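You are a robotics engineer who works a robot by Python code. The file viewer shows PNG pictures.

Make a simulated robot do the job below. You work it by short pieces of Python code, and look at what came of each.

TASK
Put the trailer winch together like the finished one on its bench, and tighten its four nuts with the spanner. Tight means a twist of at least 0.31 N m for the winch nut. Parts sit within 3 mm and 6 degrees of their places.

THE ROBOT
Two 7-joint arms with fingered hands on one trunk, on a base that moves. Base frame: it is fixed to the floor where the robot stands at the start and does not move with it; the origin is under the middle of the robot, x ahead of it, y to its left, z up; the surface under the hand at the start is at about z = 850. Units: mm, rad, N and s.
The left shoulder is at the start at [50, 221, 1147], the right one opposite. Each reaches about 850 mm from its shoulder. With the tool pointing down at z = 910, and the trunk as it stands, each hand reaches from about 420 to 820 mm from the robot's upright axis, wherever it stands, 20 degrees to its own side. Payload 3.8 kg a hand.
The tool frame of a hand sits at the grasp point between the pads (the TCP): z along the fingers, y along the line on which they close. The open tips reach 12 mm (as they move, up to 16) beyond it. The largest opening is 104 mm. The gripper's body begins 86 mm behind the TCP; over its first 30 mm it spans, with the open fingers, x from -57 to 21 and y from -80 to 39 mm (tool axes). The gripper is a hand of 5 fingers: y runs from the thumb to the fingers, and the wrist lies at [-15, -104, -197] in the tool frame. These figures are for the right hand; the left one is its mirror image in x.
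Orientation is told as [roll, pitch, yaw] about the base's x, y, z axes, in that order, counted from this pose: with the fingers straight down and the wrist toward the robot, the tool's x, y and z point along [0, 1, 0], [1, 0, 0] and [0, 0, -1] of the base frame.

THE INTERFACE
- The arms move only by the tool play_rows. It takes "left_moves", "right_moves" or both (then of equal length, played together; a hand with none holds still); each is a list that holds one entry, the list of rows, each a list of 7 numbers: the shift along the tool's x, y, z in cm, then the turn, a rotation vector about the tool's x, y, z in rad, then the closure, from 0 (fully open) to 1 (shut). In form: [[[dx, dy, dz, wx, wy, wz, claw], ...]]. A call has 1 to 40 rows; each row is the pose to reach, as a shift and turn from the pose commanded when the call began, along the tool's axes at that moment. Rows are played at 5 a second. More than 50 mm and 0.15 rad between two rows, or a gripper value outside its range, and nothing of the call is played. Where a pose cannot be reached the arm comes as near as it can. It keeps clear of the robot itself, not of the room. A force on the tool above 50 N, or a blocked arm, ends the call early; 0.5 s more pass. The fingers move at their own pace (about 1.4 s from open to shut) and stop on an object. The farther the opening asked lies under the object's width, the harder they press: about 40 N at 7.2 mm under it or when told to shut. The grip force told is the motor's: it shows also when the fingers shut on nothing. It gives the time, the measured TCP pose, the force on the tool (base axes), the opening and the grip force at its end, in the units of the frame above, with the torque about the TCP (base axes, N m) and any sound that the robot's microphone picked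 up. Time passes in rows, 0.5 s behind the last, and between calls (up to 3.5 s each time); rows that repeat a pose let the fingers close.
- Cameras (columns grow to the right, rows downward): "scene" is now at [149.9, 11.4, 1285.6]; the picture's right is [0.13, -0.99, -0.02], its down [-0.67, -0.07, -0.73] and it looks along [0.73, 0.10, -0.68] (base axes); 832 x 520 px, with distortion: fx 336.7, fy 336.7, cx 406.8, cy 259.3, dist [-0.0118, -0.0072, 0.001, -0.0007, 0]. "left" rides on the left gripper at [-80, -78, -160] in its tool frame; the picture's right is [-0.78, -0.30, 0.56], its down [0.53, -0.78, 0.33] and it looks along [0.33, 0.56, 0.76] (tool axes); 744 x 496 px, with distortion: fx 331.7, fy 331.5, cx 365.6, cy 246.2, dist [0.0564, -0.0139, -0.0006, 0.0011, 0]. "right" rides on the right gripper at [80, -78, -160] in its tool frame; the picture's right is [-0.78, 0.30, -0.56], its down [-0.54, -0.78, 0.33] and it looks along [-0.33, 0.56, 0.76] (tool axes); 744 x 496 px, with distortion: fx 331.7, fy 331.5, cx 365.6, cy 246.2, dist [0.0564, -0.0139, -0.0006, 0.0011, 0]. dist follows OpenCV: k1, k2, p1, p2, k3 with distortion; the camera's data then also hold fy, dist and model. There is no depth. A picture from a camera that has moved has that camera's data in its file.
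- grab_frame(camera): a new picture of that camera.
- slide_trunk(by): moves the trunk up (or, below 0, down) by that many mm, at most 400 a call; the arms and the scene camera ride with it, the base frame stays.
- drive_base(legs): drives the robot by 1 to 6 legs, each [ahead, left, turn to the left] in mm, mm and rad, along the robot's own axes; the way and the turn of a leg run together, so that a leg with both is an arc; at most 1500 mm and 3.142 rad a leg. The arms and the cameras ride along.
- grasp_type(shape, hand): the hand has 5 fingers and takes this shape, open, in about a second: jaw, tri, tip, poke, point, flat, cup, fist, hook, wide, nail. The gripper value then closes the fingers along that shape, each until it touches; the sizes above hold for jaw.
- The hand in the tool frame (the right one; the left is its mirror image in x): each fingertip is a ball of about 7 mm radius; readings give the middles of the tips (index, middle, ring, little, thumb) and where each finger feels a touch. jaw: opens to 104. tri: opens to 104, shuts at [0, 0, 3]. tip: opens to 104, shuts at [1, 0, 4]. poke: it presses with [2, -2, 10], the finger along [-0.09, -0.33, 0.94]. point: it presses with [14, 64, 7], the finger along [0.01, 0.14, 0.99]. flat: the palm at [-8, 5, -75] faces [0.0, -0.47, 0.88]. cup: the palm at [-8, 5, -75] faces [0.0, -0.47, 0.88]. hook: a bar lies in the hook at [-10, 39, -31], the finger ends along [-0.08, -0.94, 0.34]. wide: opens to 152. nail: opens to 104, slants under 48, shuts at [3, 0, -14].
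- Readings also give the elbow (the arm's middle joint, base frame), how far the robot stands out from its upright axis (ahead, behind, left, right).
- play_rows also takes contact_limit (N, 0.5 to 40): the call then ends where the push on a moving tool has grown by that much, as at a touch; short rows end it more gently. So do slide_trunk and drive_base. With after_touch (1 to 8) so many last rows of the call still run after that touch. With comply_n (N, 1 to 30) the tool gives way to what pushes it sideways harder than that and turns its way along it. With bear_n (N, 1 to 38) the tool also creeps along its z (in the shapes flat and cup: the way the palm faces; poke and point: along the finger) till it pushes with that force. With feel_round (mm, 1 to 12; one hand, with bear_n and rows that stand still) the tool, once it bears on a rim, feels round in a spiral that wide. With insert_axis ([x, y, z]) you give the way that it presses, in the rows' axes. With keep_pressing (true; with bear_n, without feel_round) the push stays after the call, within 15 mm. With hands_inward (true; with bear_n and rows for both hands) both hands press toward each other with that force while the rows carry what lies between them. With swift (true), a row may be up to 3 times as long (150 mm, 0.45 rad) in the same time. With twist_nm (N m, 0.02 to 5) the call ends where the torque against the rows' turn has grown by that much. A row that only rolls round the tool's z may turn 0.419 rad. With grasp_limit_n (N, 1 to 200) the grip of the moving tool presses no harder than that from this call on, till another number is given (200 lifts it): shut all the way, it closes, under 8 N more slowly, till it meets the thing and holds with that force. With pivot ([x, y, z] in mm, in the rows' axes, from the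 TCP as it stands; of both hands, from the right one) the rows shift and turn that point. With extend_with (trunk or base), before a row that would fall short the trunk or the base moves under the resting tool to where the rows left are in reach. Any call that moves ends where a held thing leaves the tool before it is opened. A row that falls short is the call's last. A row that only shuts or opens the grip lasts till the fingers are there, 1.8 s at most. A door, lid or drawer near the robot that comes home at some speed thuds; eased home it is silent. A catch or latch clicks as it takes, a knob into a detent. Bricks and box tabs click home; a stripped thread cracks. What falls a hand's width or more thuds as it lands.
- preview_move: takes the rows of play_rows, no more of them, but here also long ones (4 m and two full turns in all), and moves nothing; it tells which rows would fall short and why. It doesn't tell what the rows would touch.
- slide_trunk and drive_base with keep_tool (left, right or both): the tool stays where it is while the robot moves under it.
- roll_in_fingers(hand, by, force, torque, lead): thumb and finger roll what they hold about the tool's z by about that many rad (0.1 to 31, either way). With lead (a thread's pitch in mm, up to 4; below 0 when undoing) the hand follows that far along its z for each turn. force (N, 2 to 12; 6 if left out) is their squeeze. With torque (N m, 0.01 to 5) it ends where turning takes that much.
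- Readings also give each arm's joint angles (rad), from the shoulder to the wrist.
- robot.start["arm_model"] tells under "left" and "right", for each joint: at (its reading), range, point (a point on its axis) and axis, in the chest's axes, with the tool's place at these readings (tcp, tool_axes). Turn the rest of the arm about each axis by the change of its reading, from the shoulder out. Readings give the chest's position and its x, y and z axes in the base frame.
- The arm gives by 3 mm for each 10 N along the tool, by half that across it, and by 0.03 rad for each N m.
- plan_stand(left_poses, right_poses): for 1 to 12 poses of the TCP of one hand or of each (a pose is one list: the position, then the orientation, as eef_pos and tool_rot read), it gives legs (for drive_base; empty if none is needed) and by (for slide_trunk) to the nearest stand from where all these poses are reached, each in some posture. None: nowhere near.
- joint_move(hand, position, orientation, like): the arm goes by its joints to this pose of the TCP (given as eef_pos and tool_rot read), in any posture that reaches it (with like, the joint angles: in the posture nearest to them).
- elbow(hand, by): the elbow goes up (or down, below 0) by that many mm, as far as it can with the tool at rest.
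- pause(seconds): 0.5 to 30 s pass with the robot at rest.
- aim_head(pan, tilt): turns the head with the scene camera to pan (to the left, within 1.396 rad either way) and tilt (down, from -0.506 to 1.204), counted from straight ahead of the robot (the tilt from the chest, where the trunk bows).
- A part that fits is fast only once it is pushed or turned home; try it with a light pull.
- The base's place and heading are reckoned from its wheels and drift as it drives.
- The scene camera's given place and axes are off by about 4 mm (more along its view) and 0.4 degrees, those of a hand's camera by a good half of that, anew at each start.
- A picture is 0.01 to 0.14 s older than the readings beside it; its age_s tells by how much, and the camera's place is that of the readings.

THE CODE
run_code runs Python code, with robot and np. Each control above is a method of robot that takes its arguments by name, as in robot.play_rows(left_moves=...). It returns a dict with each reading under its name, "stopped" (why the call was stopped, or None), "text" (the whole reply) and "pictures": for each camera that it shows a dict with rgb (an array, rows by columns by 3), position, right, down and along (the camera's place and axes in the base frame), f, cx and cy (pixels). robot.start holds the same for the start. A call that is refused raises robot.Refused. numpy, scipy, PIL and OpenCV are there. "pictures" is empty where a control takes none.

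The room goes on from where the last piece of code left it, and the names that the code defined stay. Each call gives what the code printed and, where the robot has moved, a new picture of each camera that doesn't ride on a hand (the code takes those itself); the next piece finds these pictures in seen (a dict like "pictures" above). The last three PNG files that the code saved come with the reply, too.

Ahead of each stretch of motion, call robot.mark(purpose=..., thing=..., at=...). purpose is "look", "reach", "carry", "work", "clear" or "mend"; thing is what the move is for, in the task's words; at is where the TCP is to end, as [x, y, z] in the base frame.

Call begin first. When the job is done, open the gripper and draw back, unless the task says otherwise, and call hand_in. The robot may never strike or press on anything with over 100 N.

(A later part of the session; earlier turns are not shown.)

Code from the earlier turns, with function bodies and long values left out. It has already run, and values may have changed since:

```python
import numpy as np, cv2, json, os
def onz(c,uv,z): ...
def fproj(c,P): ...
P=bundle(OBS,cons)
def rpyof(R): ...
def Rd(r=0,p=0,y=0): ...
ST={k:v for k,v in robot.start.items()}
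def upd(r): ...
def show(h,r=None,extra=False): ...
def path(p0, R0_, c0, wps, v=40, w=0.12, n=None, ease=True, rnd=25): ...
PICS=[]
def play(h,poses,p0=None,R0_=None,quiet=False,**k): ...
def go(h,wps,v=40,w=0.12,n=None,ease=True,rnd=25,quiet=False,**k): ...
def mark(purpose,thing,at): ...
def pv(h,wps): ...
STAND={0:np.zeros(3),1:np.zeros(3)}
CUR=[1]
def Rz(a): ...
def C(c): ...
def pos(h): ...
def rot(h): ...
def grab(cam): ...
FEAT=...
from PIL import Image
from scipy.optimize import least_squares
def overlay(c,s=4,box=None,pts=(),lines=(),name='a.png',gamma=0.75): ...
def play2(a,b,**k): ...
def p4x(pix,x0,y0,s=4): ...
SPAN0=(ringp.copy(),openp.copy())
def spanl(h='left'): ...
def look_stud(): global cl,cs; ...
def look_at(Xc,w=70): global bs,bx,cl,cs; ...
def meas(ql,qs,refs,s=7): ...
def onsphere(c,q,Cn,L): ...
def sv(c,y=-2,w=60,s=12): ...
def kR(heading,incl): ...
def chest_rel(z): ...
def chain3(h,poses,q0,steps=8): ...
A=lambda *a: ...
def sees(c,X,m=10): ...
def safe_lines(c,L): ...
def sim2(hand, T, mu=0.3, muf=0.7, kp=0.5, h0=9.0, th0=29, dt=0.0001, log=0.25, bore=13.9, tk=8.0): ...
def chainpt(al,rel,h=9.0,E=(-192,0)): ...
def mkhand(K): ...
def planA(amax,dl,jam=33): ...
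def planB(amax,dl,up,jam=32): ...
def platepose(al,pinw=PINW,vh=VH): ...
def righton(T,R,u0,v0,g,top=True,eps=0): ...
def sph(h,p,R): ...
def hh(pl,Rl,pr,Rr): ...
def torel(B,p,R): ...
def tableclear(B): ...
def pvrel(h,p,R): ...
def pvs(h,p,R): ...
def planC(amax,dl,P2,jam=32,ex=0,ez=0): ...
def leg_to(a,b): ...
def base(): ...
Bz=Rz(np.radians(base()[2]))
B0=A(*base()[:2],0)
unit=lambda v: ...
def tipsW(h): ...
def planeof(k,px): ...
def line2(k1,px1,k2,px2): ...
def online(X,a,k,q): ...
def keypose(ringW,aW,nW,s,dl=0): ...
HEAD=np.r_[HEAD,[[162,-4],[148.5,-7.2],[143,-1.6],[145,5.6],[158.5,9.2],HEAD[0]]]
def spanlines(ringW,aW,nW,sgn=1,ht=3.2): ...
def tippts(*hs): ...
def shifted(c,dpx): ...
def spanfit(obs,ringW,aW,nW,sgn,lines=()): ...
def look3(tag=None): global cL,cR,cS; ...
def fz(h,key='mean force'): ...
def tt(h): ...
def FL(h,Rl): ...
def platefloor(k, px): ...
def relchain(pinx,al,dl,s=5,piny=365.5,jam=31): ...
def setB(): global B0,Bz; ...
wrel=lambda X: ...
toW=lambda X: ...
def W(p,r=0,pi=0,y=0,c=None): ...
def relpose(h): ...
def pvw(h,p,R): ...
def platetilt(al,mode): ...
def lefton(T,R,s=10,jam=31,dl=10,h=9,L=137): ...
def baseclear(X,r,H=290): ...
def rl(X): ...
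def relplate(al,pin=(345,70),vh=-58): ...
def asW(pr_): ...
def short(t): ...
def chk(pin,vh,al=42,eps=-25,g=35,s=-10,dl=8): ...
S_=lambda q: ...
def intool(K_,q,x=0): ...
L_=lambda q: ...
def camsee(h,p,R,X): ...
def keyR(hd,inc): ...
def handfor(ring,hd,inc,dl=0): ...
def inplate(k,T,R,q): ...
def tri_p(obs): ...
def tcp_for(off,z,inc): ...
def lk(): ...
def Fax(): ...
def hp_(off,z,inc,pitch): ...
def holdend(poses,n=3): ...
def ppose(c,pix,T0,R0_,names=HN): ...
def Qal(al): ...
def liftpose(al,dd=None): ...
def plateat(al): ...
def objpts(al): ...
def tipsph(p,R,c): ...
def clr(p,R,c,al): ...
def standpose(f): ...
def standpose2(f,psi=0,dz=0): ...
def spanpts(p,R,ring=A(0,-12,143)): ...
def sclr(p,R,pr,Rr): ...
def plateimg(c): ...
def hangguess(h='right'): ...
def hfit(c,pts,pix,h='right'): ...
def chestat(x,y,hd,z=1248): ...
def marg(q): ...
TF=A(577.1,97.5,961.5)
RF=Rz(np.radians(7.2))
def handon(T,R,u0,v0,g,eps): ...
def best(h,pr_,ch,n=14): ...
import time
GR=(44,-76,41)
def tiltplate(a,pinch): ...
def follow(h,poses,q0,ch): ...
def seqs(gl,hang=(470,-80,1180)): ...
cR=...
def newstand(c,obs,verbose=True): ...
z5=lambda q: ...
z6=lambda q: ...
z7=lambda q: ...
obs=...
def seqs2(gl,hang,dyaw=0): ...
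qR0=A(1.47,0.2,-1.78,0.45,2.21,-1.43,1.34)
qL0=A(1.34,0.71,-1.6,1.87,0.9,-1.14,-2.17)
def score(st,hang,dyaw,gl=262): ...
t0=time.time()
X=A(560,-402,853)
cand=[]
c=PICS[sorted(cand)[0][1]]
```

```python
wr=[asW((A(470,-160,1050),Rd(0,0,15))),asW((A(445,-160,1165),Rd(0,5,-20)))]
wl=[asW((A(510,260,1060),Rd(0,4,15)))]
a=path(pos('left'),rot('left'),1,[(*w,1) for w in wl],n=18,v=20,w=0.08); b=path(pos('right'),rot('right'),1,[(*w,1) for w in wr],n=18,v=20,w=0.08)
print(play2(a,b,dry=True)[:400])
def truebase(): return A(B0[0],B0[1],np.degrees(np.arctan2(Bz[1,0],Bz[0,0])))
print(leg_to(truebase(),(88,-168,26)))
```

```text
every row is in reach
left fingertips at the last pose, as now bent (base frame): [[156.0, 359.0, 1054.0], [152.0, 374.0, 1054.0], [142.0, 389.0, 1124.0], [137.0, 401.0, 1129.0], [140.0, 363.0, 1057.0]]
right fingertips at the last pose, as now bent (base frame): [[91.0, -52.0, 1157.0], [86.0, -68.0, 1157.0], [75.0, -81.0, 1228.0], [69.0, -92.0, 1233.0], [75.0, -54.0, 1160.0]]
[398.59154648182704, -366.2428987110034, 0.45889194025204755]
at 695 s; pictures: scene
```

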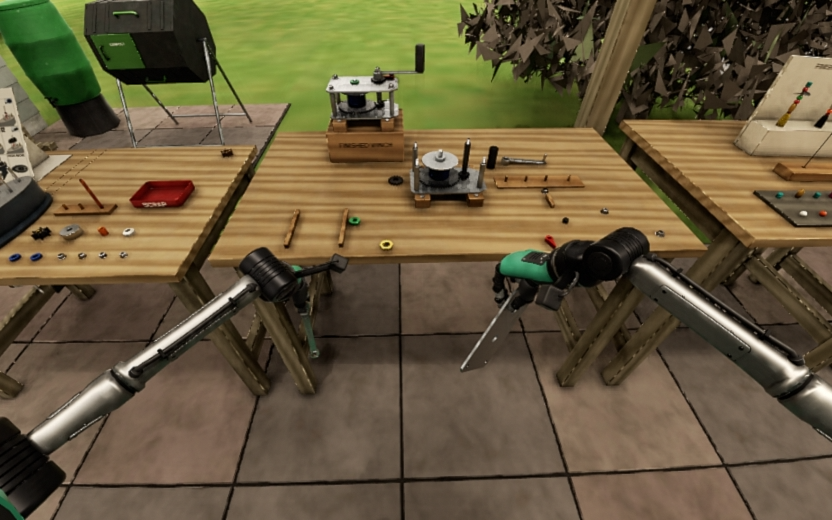

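```python
k=C(cS); print(onz(k,(566,384),0).round(),onz(k,(610,382),0).round())
mark('mend','top plate',A(557,-116,1165))
r=play2(a,b)
cR1=cR; cR=grab('right'); Image.fromarray(np.vstack([plateimg(cR1),plateimg(cR)])).save('r.png')
print(ST['right_joint angles'],ST['left_joint angles'],ST['stands out'],ST['right_elbow'],ST['left_elbow'])
```

```text
[ 437. -514.    0.] [ 464. -708.    0.]
left t 699.9 pos [147.0, 365.1, 1057.5] rot [-0.2  4.4 15.2] F [0.1, 0.4, -0.3] T [-0.02, -0.03, -0.03] w 1.9 g 11.0 stopped None
   | left_touch: [[-7.5, 1.9, 4.1], [8.1, 3.0, 2.7], -, -, [0.2, -3.1, 3.3]]
   | right_touch: [[7.4, 1.4, 4.2], [-10.5, 3.2, 3.9], -, -, [0.2, -2.6, 2.8]]
   | left joints allow a turn about the tool's z of: [3.491, -2.443]
   | right joints allow a turn about the tool's z of: [2.094, -3.84]
right t 699.9 pos [85.3, -56.3, 1163.5] rot [ -0.1   4.9 -19.8] F [0.0, 0.0, -8.3] T [0.0, -0.08, 0.01] w 0.0 g 16.3 stopped None
   | left_touch: [[-7.5, 1.9, 4.1], [8.1, 3.0, 2.7], -, -, [0.2, -3.1, 3.3]]
   | right_touch: [[7.4, 1.4, 4.2], [-10.5, 3.2, 3.9], -, -, [0.2, -2.6, 2.8]]
   | left joints allow a turn about the tool's z of: [3.491, -2.443]
   | right joints allow a turn about the tool's z of: [2.094, -3.84]
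[1.258, 0.764, -0.894, 2.11, 0.944, -2.004, 1.321] [0.663, 0.773, -0.429, 1.948, 0.611, -1.702, 0.782] [556.0, 388.0, 496.0, 481.0] [-118.7, -305.7, 1214.6] [-193.6, 517.4, 1116.7]
at 700 s; pictures: scene, r.png
```

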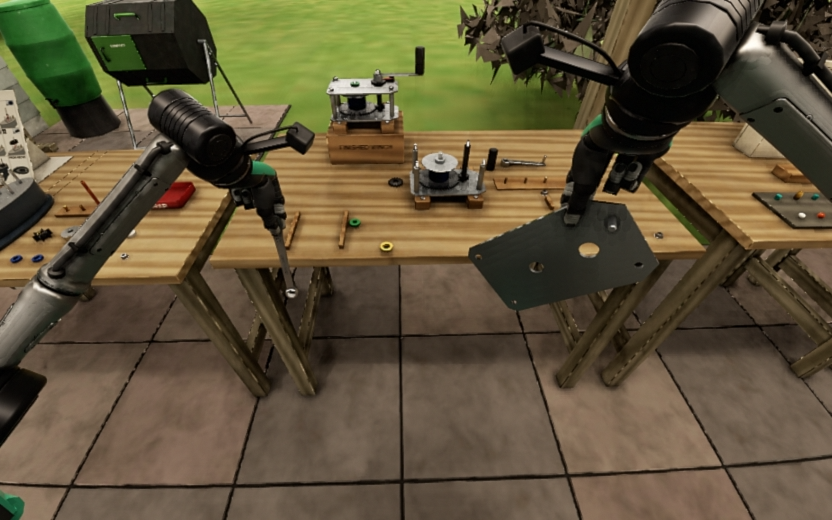

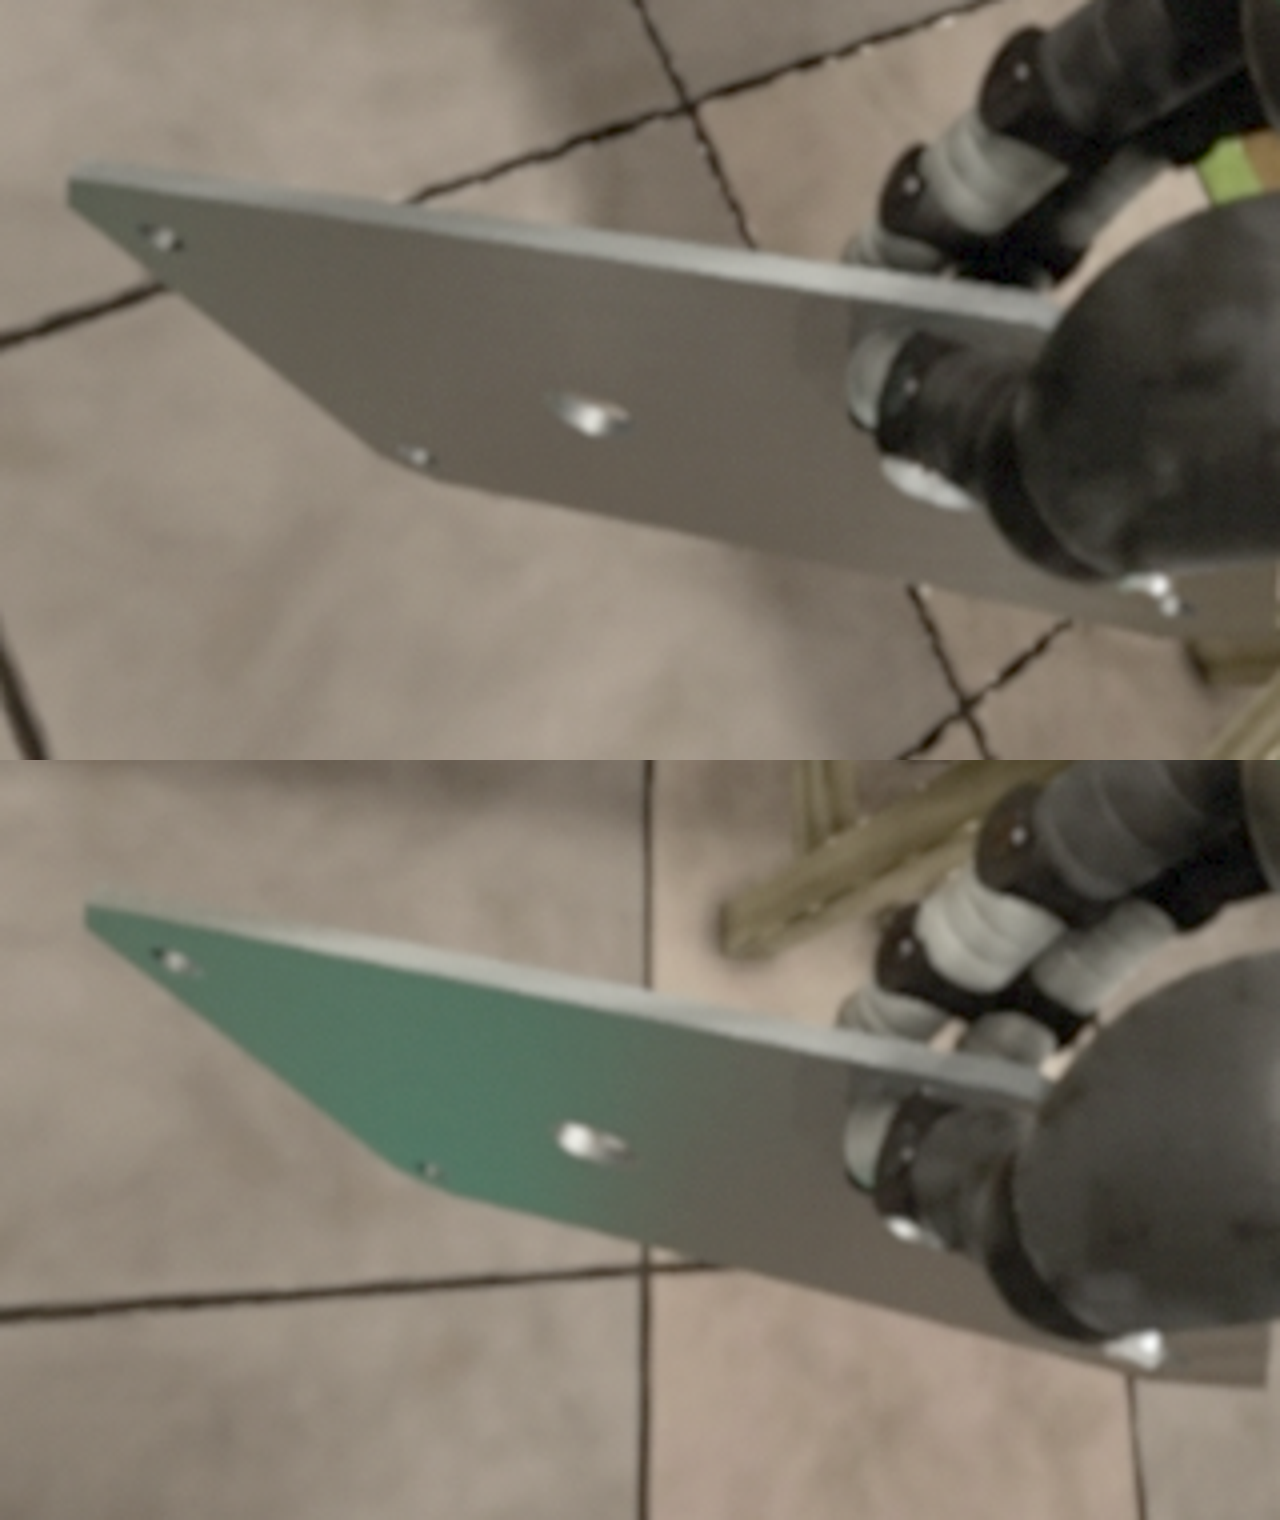

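```python
LG=leg_to(truebase(),(88,-168,26))
r=upd(robot.drive_base(legs=[LG],contact_limit=15)); setB(); show('right',r,True); print(truebase(),ST['stands out'])
cR1=cR; look3(); Image.fromarray(np.vstack([plateimg(cR1),plateimg(cR)])).save('r.png'); overlay(C(cS),2,None,pts=[(np.array([P[k] for k in FEAT]),(255,0,0))],name='s.png'); overlay(C(cL),2,None,name='l.png')
```

```text
right t 710.9 pos [573.6, -104.2, 1164.2] rot [0.  4.9 6.5] F [-0.1, 0.1, -7.7] T [0.03, -0.02, -0.01] w 0.0 g 15.7 stopped None
   | left_touch: [[-9.9, 1.9, 4.8], [8.0, 0.9, 2.8], -, -, [-1.2, -3.7, 3.2]]
   | right_touch: [[7.8, 1.3, 5.6], [-9.7, 2.5, 3.9], -, -, [0.1, -2.3, 4.2]]
   tips [[7.9, 5.3, 4.4], [-9.6, 7.1, 3.1], [-24.2, -4.2, -65.6], [-36.9, -6.2, -70.8], [-0.1, -8.7, 3.0]] q [1.258, 0.764, -0.892, 2.11, 0.944, -2.004, 1.321]
[  88.24 -166.61   25.95] [555.0, 368.0, 496.0, 481.0]
at 711 s; pictures: scene, r.png, s.png, l.png
```

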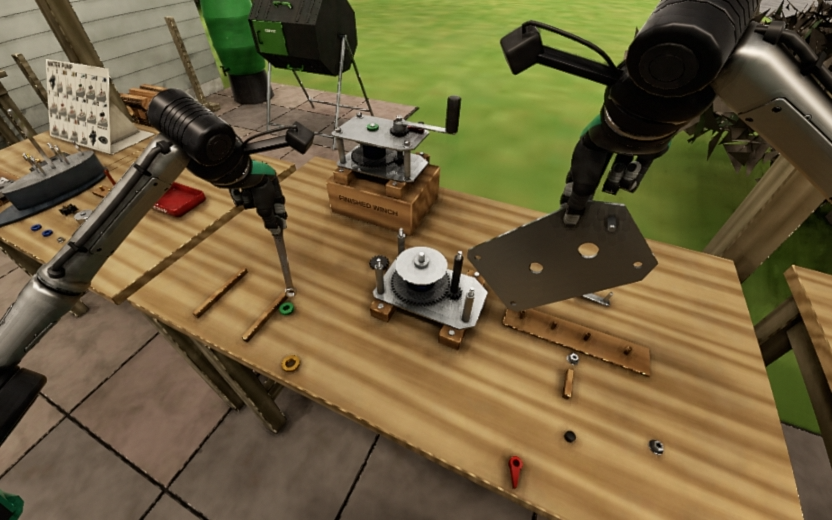

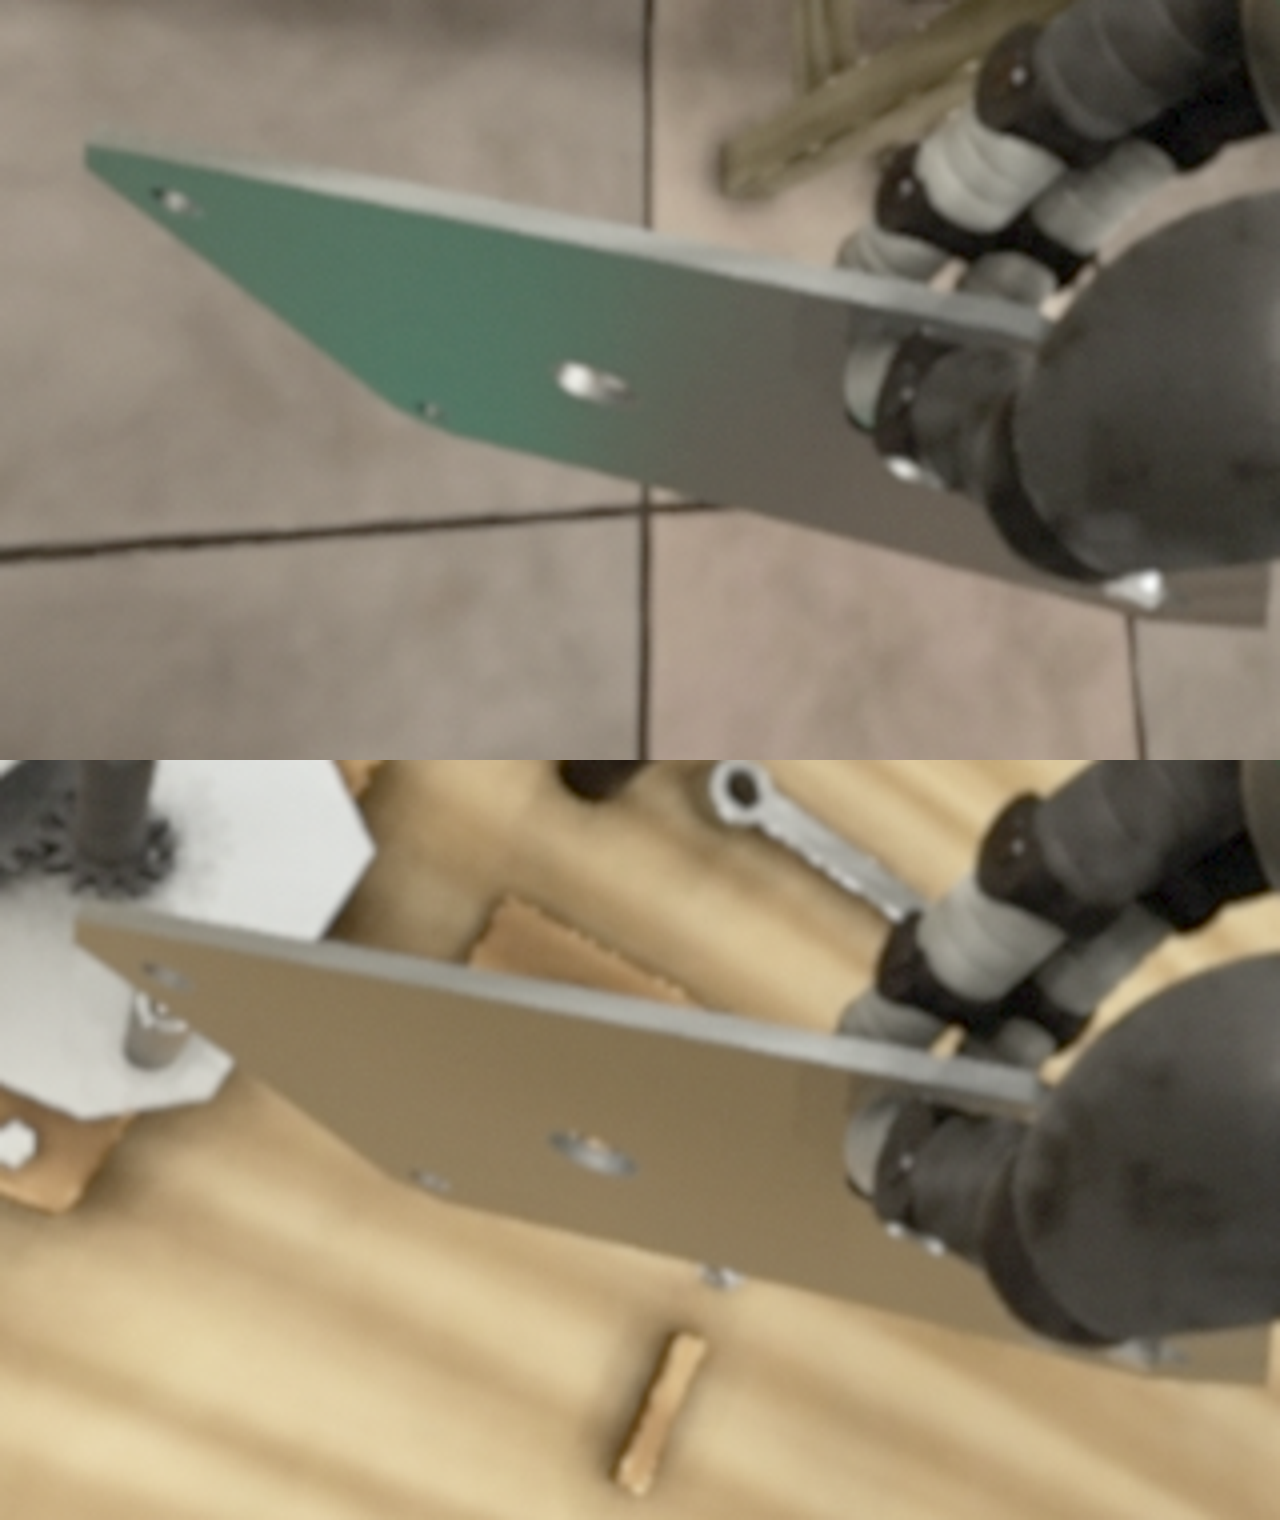

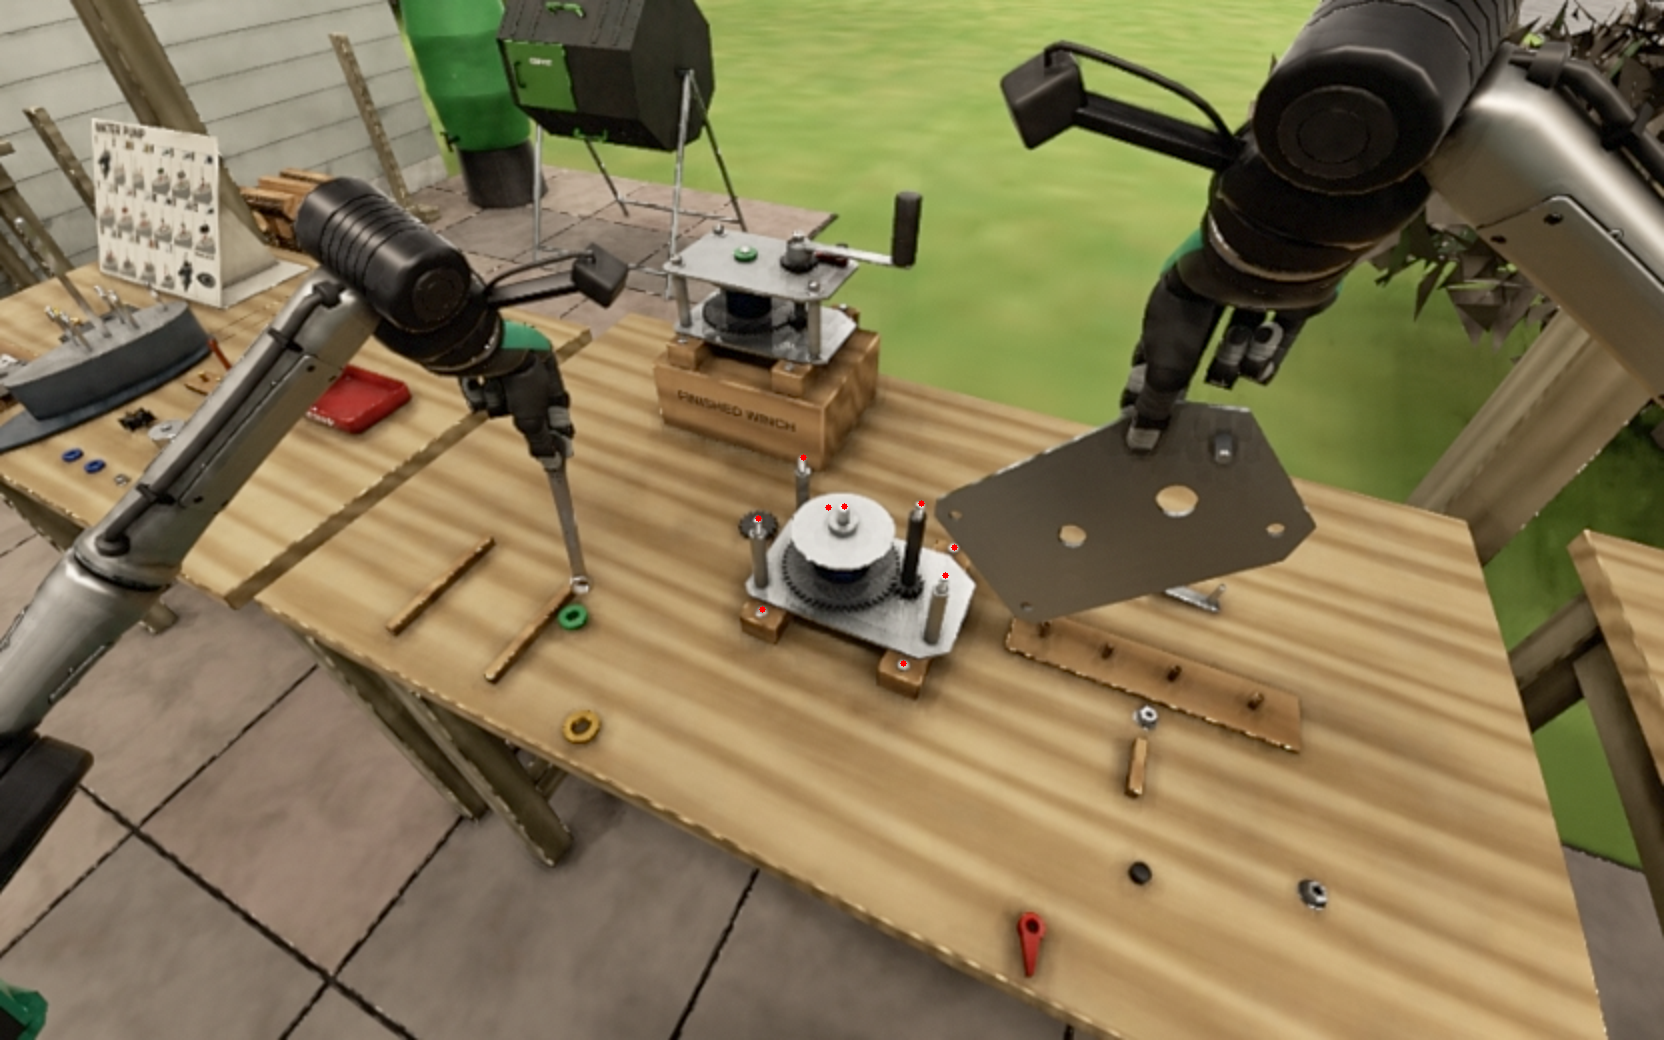

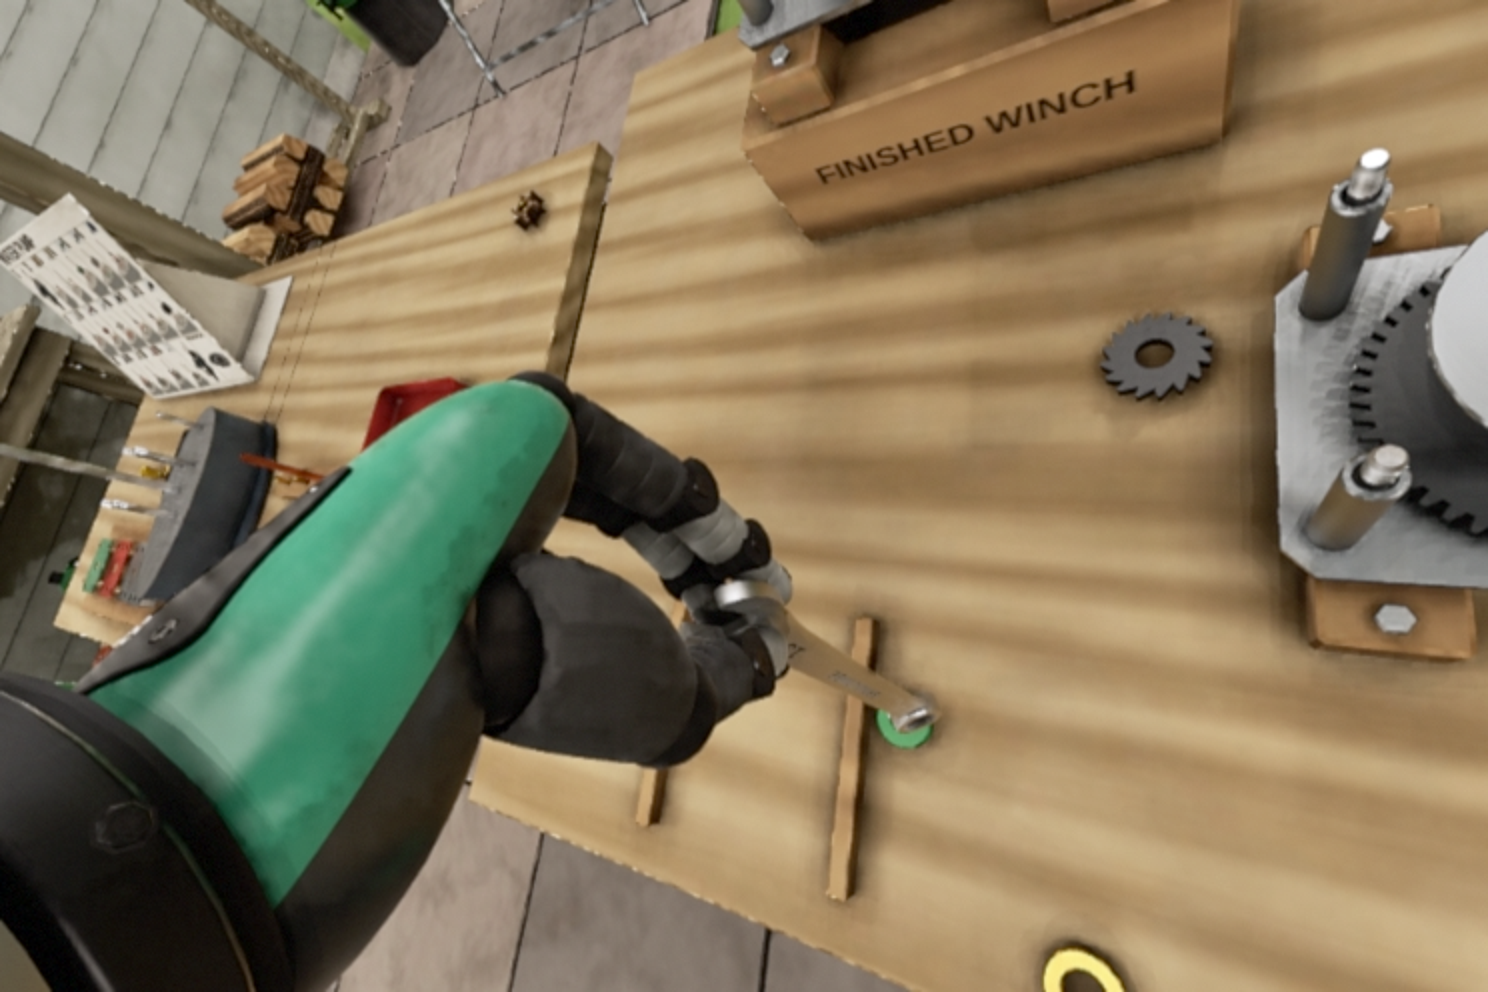

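```python
overlay(C(cS),8,(360,215,500,355),pts=[(np.array([P[k] for k in FEAT]),(255,0,0))],name='s.png',gamma=0.9)
overlay(C(cL),4,(540,40,744,340),pts=[(np.array([P[k] for k in FEAT]),(255,0,0))],name='l.png',gamma=0.9)
overlay(C(cR),4,(0,100,300,340),pts=[(np.array([P[k] for k in FEAT]),(255,0,0))],name='r.png',gamma=0.9)
def BC(b,c,z): return Rz(np.radians(7.25))@A(b,c,z)
wl=[(BC(400,150,1020),Rd(-22,0,12)),(BC(400,135,975),Rd(-35,0,7)),(BC(400,135,910),Rd(-28,10,7)),(BC(400,135,868),Rd(-18,25,7))]
print(short(pv('left',wl)))
r_,l_=seqs2(262,(510,-140,1180),-25)
print(r_[-1][0].round(),np.degrees(rpyof(r_[-1][1])).round(), short(pv('right',[r_[-1]]+r_[::-1][1:])))
```

```text
every row is in reach
[ 510. -140. 1183.] [  0.  10. -67.] every row is in reach
at 711 s; pictures: scene, s.png, l.png, r.png
```

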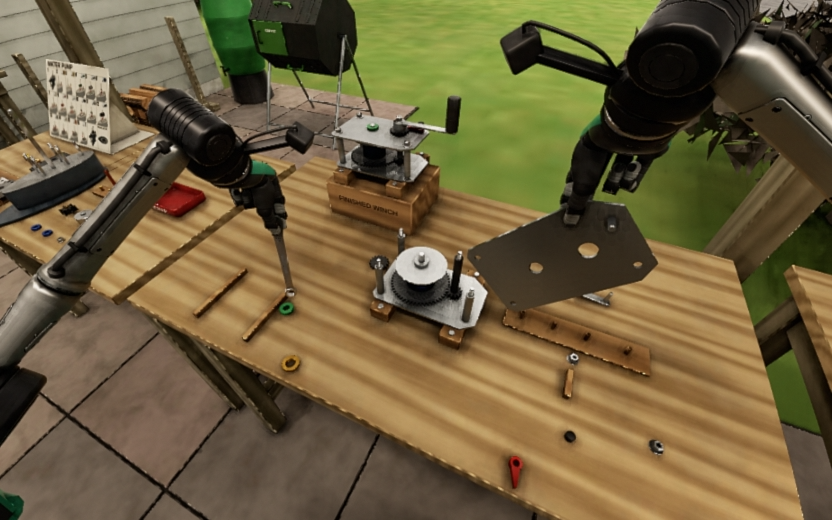

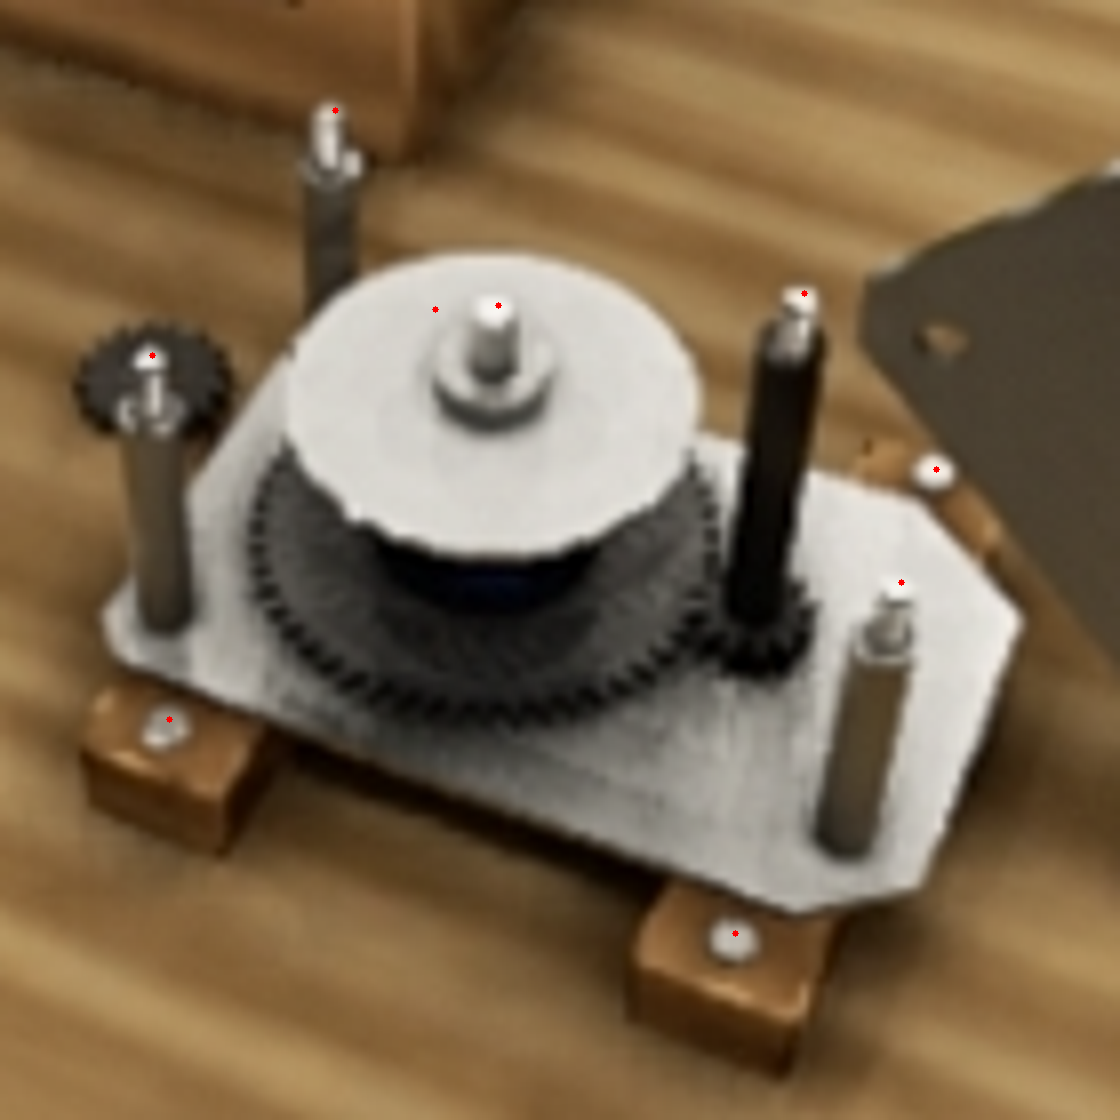

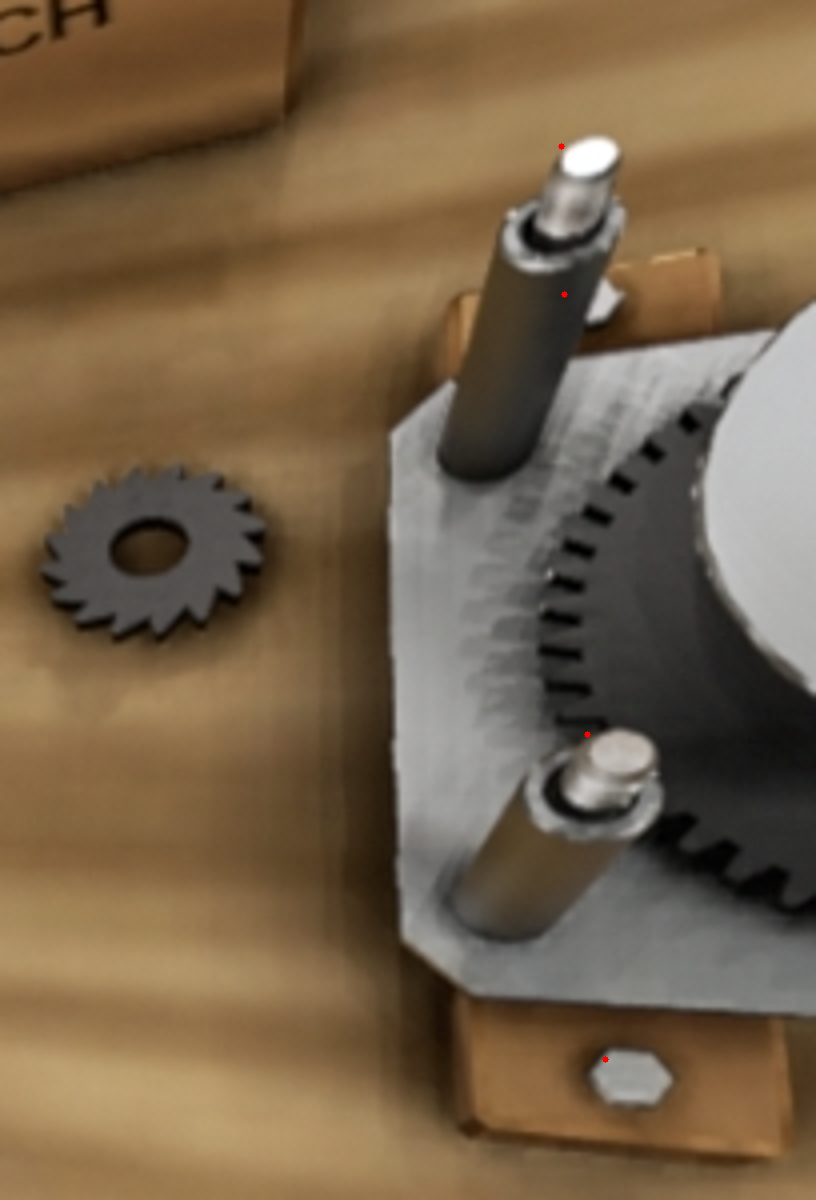

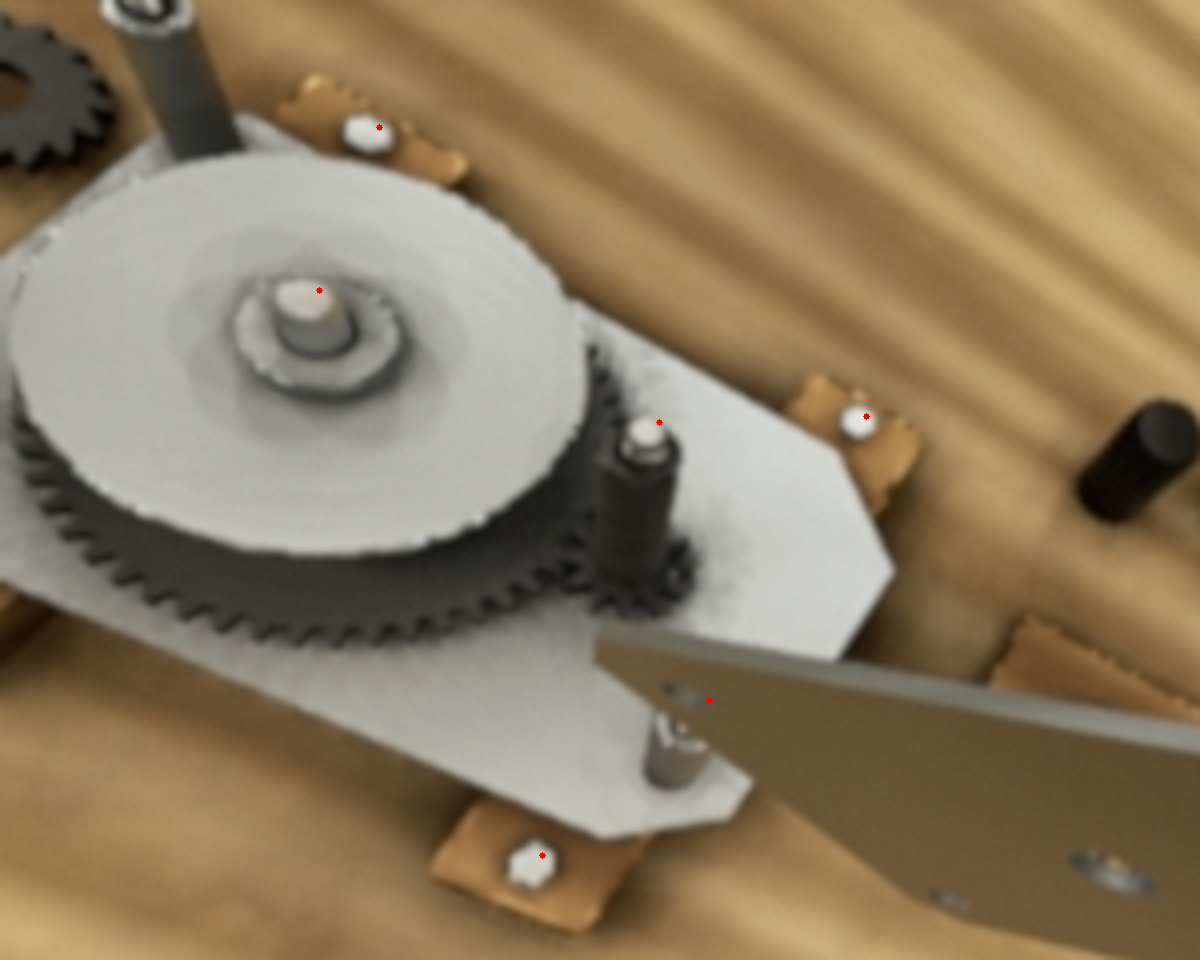

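```python
z8=lambda q:p4x([q],360,215,8)[0]
newstand(cS,[(P['axle_top'],z8((493,311))),(P['pin_top'],z8((800,300))),(P['FR_top'],z8((897,588))),(P['FL_top'],z8((149,360))),(P['BL_top'],z8((329,117))),(P['boltFL'],z8((167,730))),(P['boltFR'],z8((734,940))),(P['boltBR'],z8((933,472)))])
mark('carry','spanner',wl[-1][0])
a=path(pos('left'),rot('left'),1,[(*w,1) for w in wl[:2]],n=18,v=20,w=0.08); b=path(pos('right'),rot('right'),1,[(*r_[-1],1)],n=18,v=20,w=0.08)
play2(a,b)
go('left',[(*w,1) for w in wl[2:]],v=9,w=0.07,contact_limit=8)
look3(); overlay(C(cL),2,None,pts=tippts('left'),name='l.png'); overlay(C(cS),5,(230,280,450,440),name='s.png')
```

```text
stand 8 [-15.77  -2.42  -0.01] [ 0.1  0.1  0.1 -0.2  0.2  0.  -0.2  0.3  0.  -0.1 -0.2 -0.3 -0.1  0.1 -0.1  0.1] base [  89.2 -163.8    0. ] 25.65
left t 714.9 pos [391.4, 192.4, 974.7] rot [-35.1   0.5   7.9] F [0.1, 1.1, -0.7] T [-0.02, 0.01, 0.02] w 0.9 g 10.7 stopped None
   | left_touch: [[-9.3, 2.4, 3.9], [8.1, 2.1, 3.5], -, -, [0.6, -2.9, 3.3]]
   | right_touch: [[8.3, 0.8, 4.4], [-9.1, 1.5, 3.8], -, -, [0.1, -2.0, 1.9]]
   | left joints allow a turn about the tool's z of: [2.967, -2.793]
   | right joints allow a turn about the tool's z of: [0.698, -5.585]
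right t 714.9 pos [528.0, -132.2, 1181.4] rot [ -0.1   9.8 -65.8] F [0.3, 0.3, -7.8] T [-0.03, 0.0, -0.02] w 0.0 g 15.8 stopped None
   | left_touch: [[-9.3, 2.4, 3.9], [8.1, 2.1, 3.5], -, -, [0.6, -2.9, 3.3]]
   | right_touch: [[8.3, 0.8, 4.4], [-9.1, 1.5, 3.8], -, -, [0.1, -2.0, 1.9]]
   | left joints allow a turn about the tool's z of: [2.967, -2.793]
   | right joints allow a turn about the tool's z of: [0.698, -5.585]
left t 719.7 pos [394.5, 193.3, 869.8] rot [-17.6  24.6   7.7] F [-0.8, -0.8, 0.7] T [-0.05, 0.03, 0.04] w 0.3 g 11.1 stopped None
   | left_touch: [[-6.6, 2.4, 2.8], [10.0, 5.7, 3.5], -, -, [0.3, -2.1, 4.0]]
   | right_touch: [[9.0, 1.6, 4.8], [-8.8, 2.1, 4.5], -, -, [0.8, -1.6, 2.1]]
   | left joints allow a turn about the tool's z of: [1.745, -2.618]
at 720 s; pictures: scene, l.png, s.png
```

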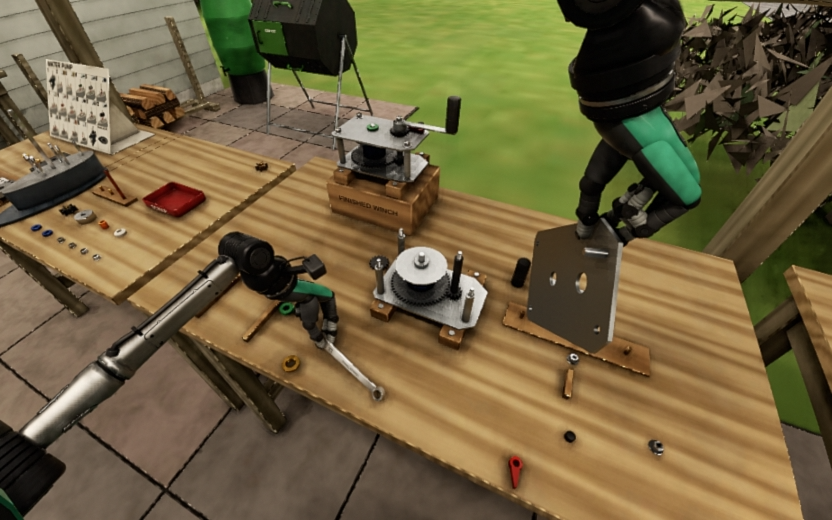

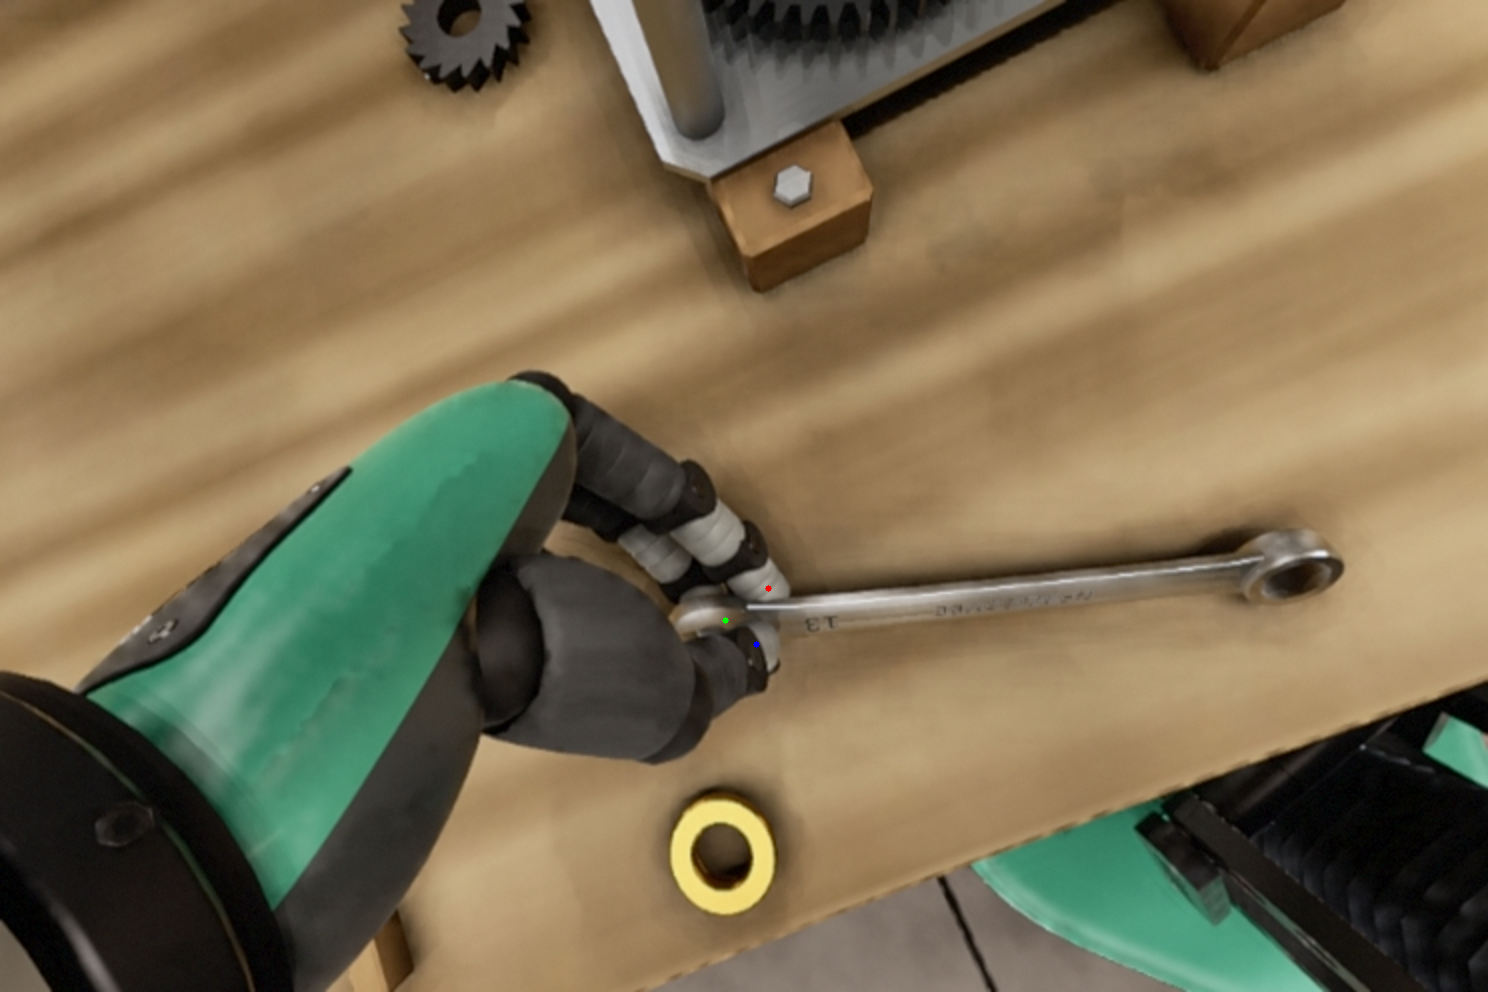

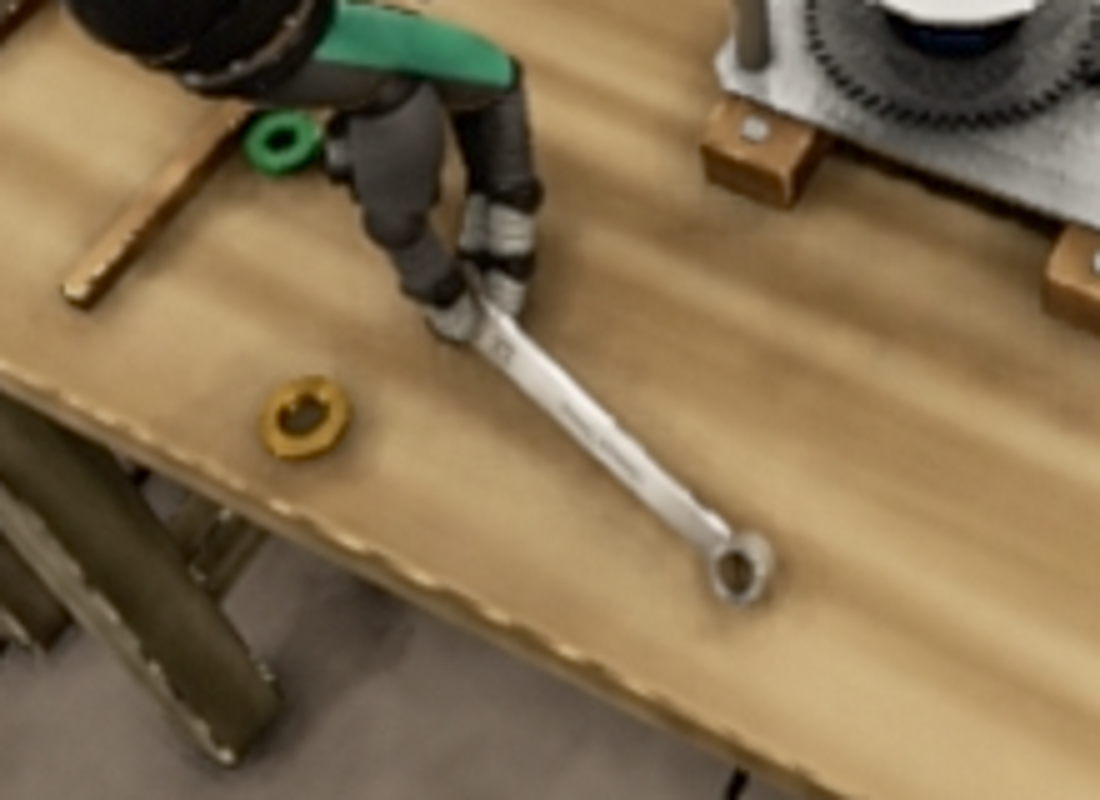

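```python
p=pos('left').copy(); R=rot('left').copy()
mark('clear','spanner',p+A(0,0,60))
play('left',[(p+A(0,0,-1.5),R,1),(p+A(0,0,-1),R,0.9),(p+A(0,0,2),R,0.78),(p+A(1,0,6),R,0.66),(p+A(3,0,12),R,0.6),(p+A(5,0,24),R,0.6),(p+A(5,0,42),R,0.6),(p+A(5,0,60),R,0.6)])
look3(); overlay(C(cL),2,None,pts=tippts('left'),name='l.png'); overlay(C(cS),5,(480,190,680,380),name='s.png',gamma=0.6)
```

```text
left t 722.6 pos [398.7, 193.5, 928.6] rot [-17.7  24.9   7.7] F [-0.4, -0.6, 0.6] T [-0.01, 0.03, -0.05] w 41.5 g 0.1 stopped None
   | right_touch: [[8.6, 1.8, 5.1], [-8.8, 3.2, 3.9], -, -, [1.1, -2.4, 2.7]]
   | left joints allow a turn about the tool's z of: [1.92, -2.793]
at 723 s; pictures: scene, l.png, s.png
```

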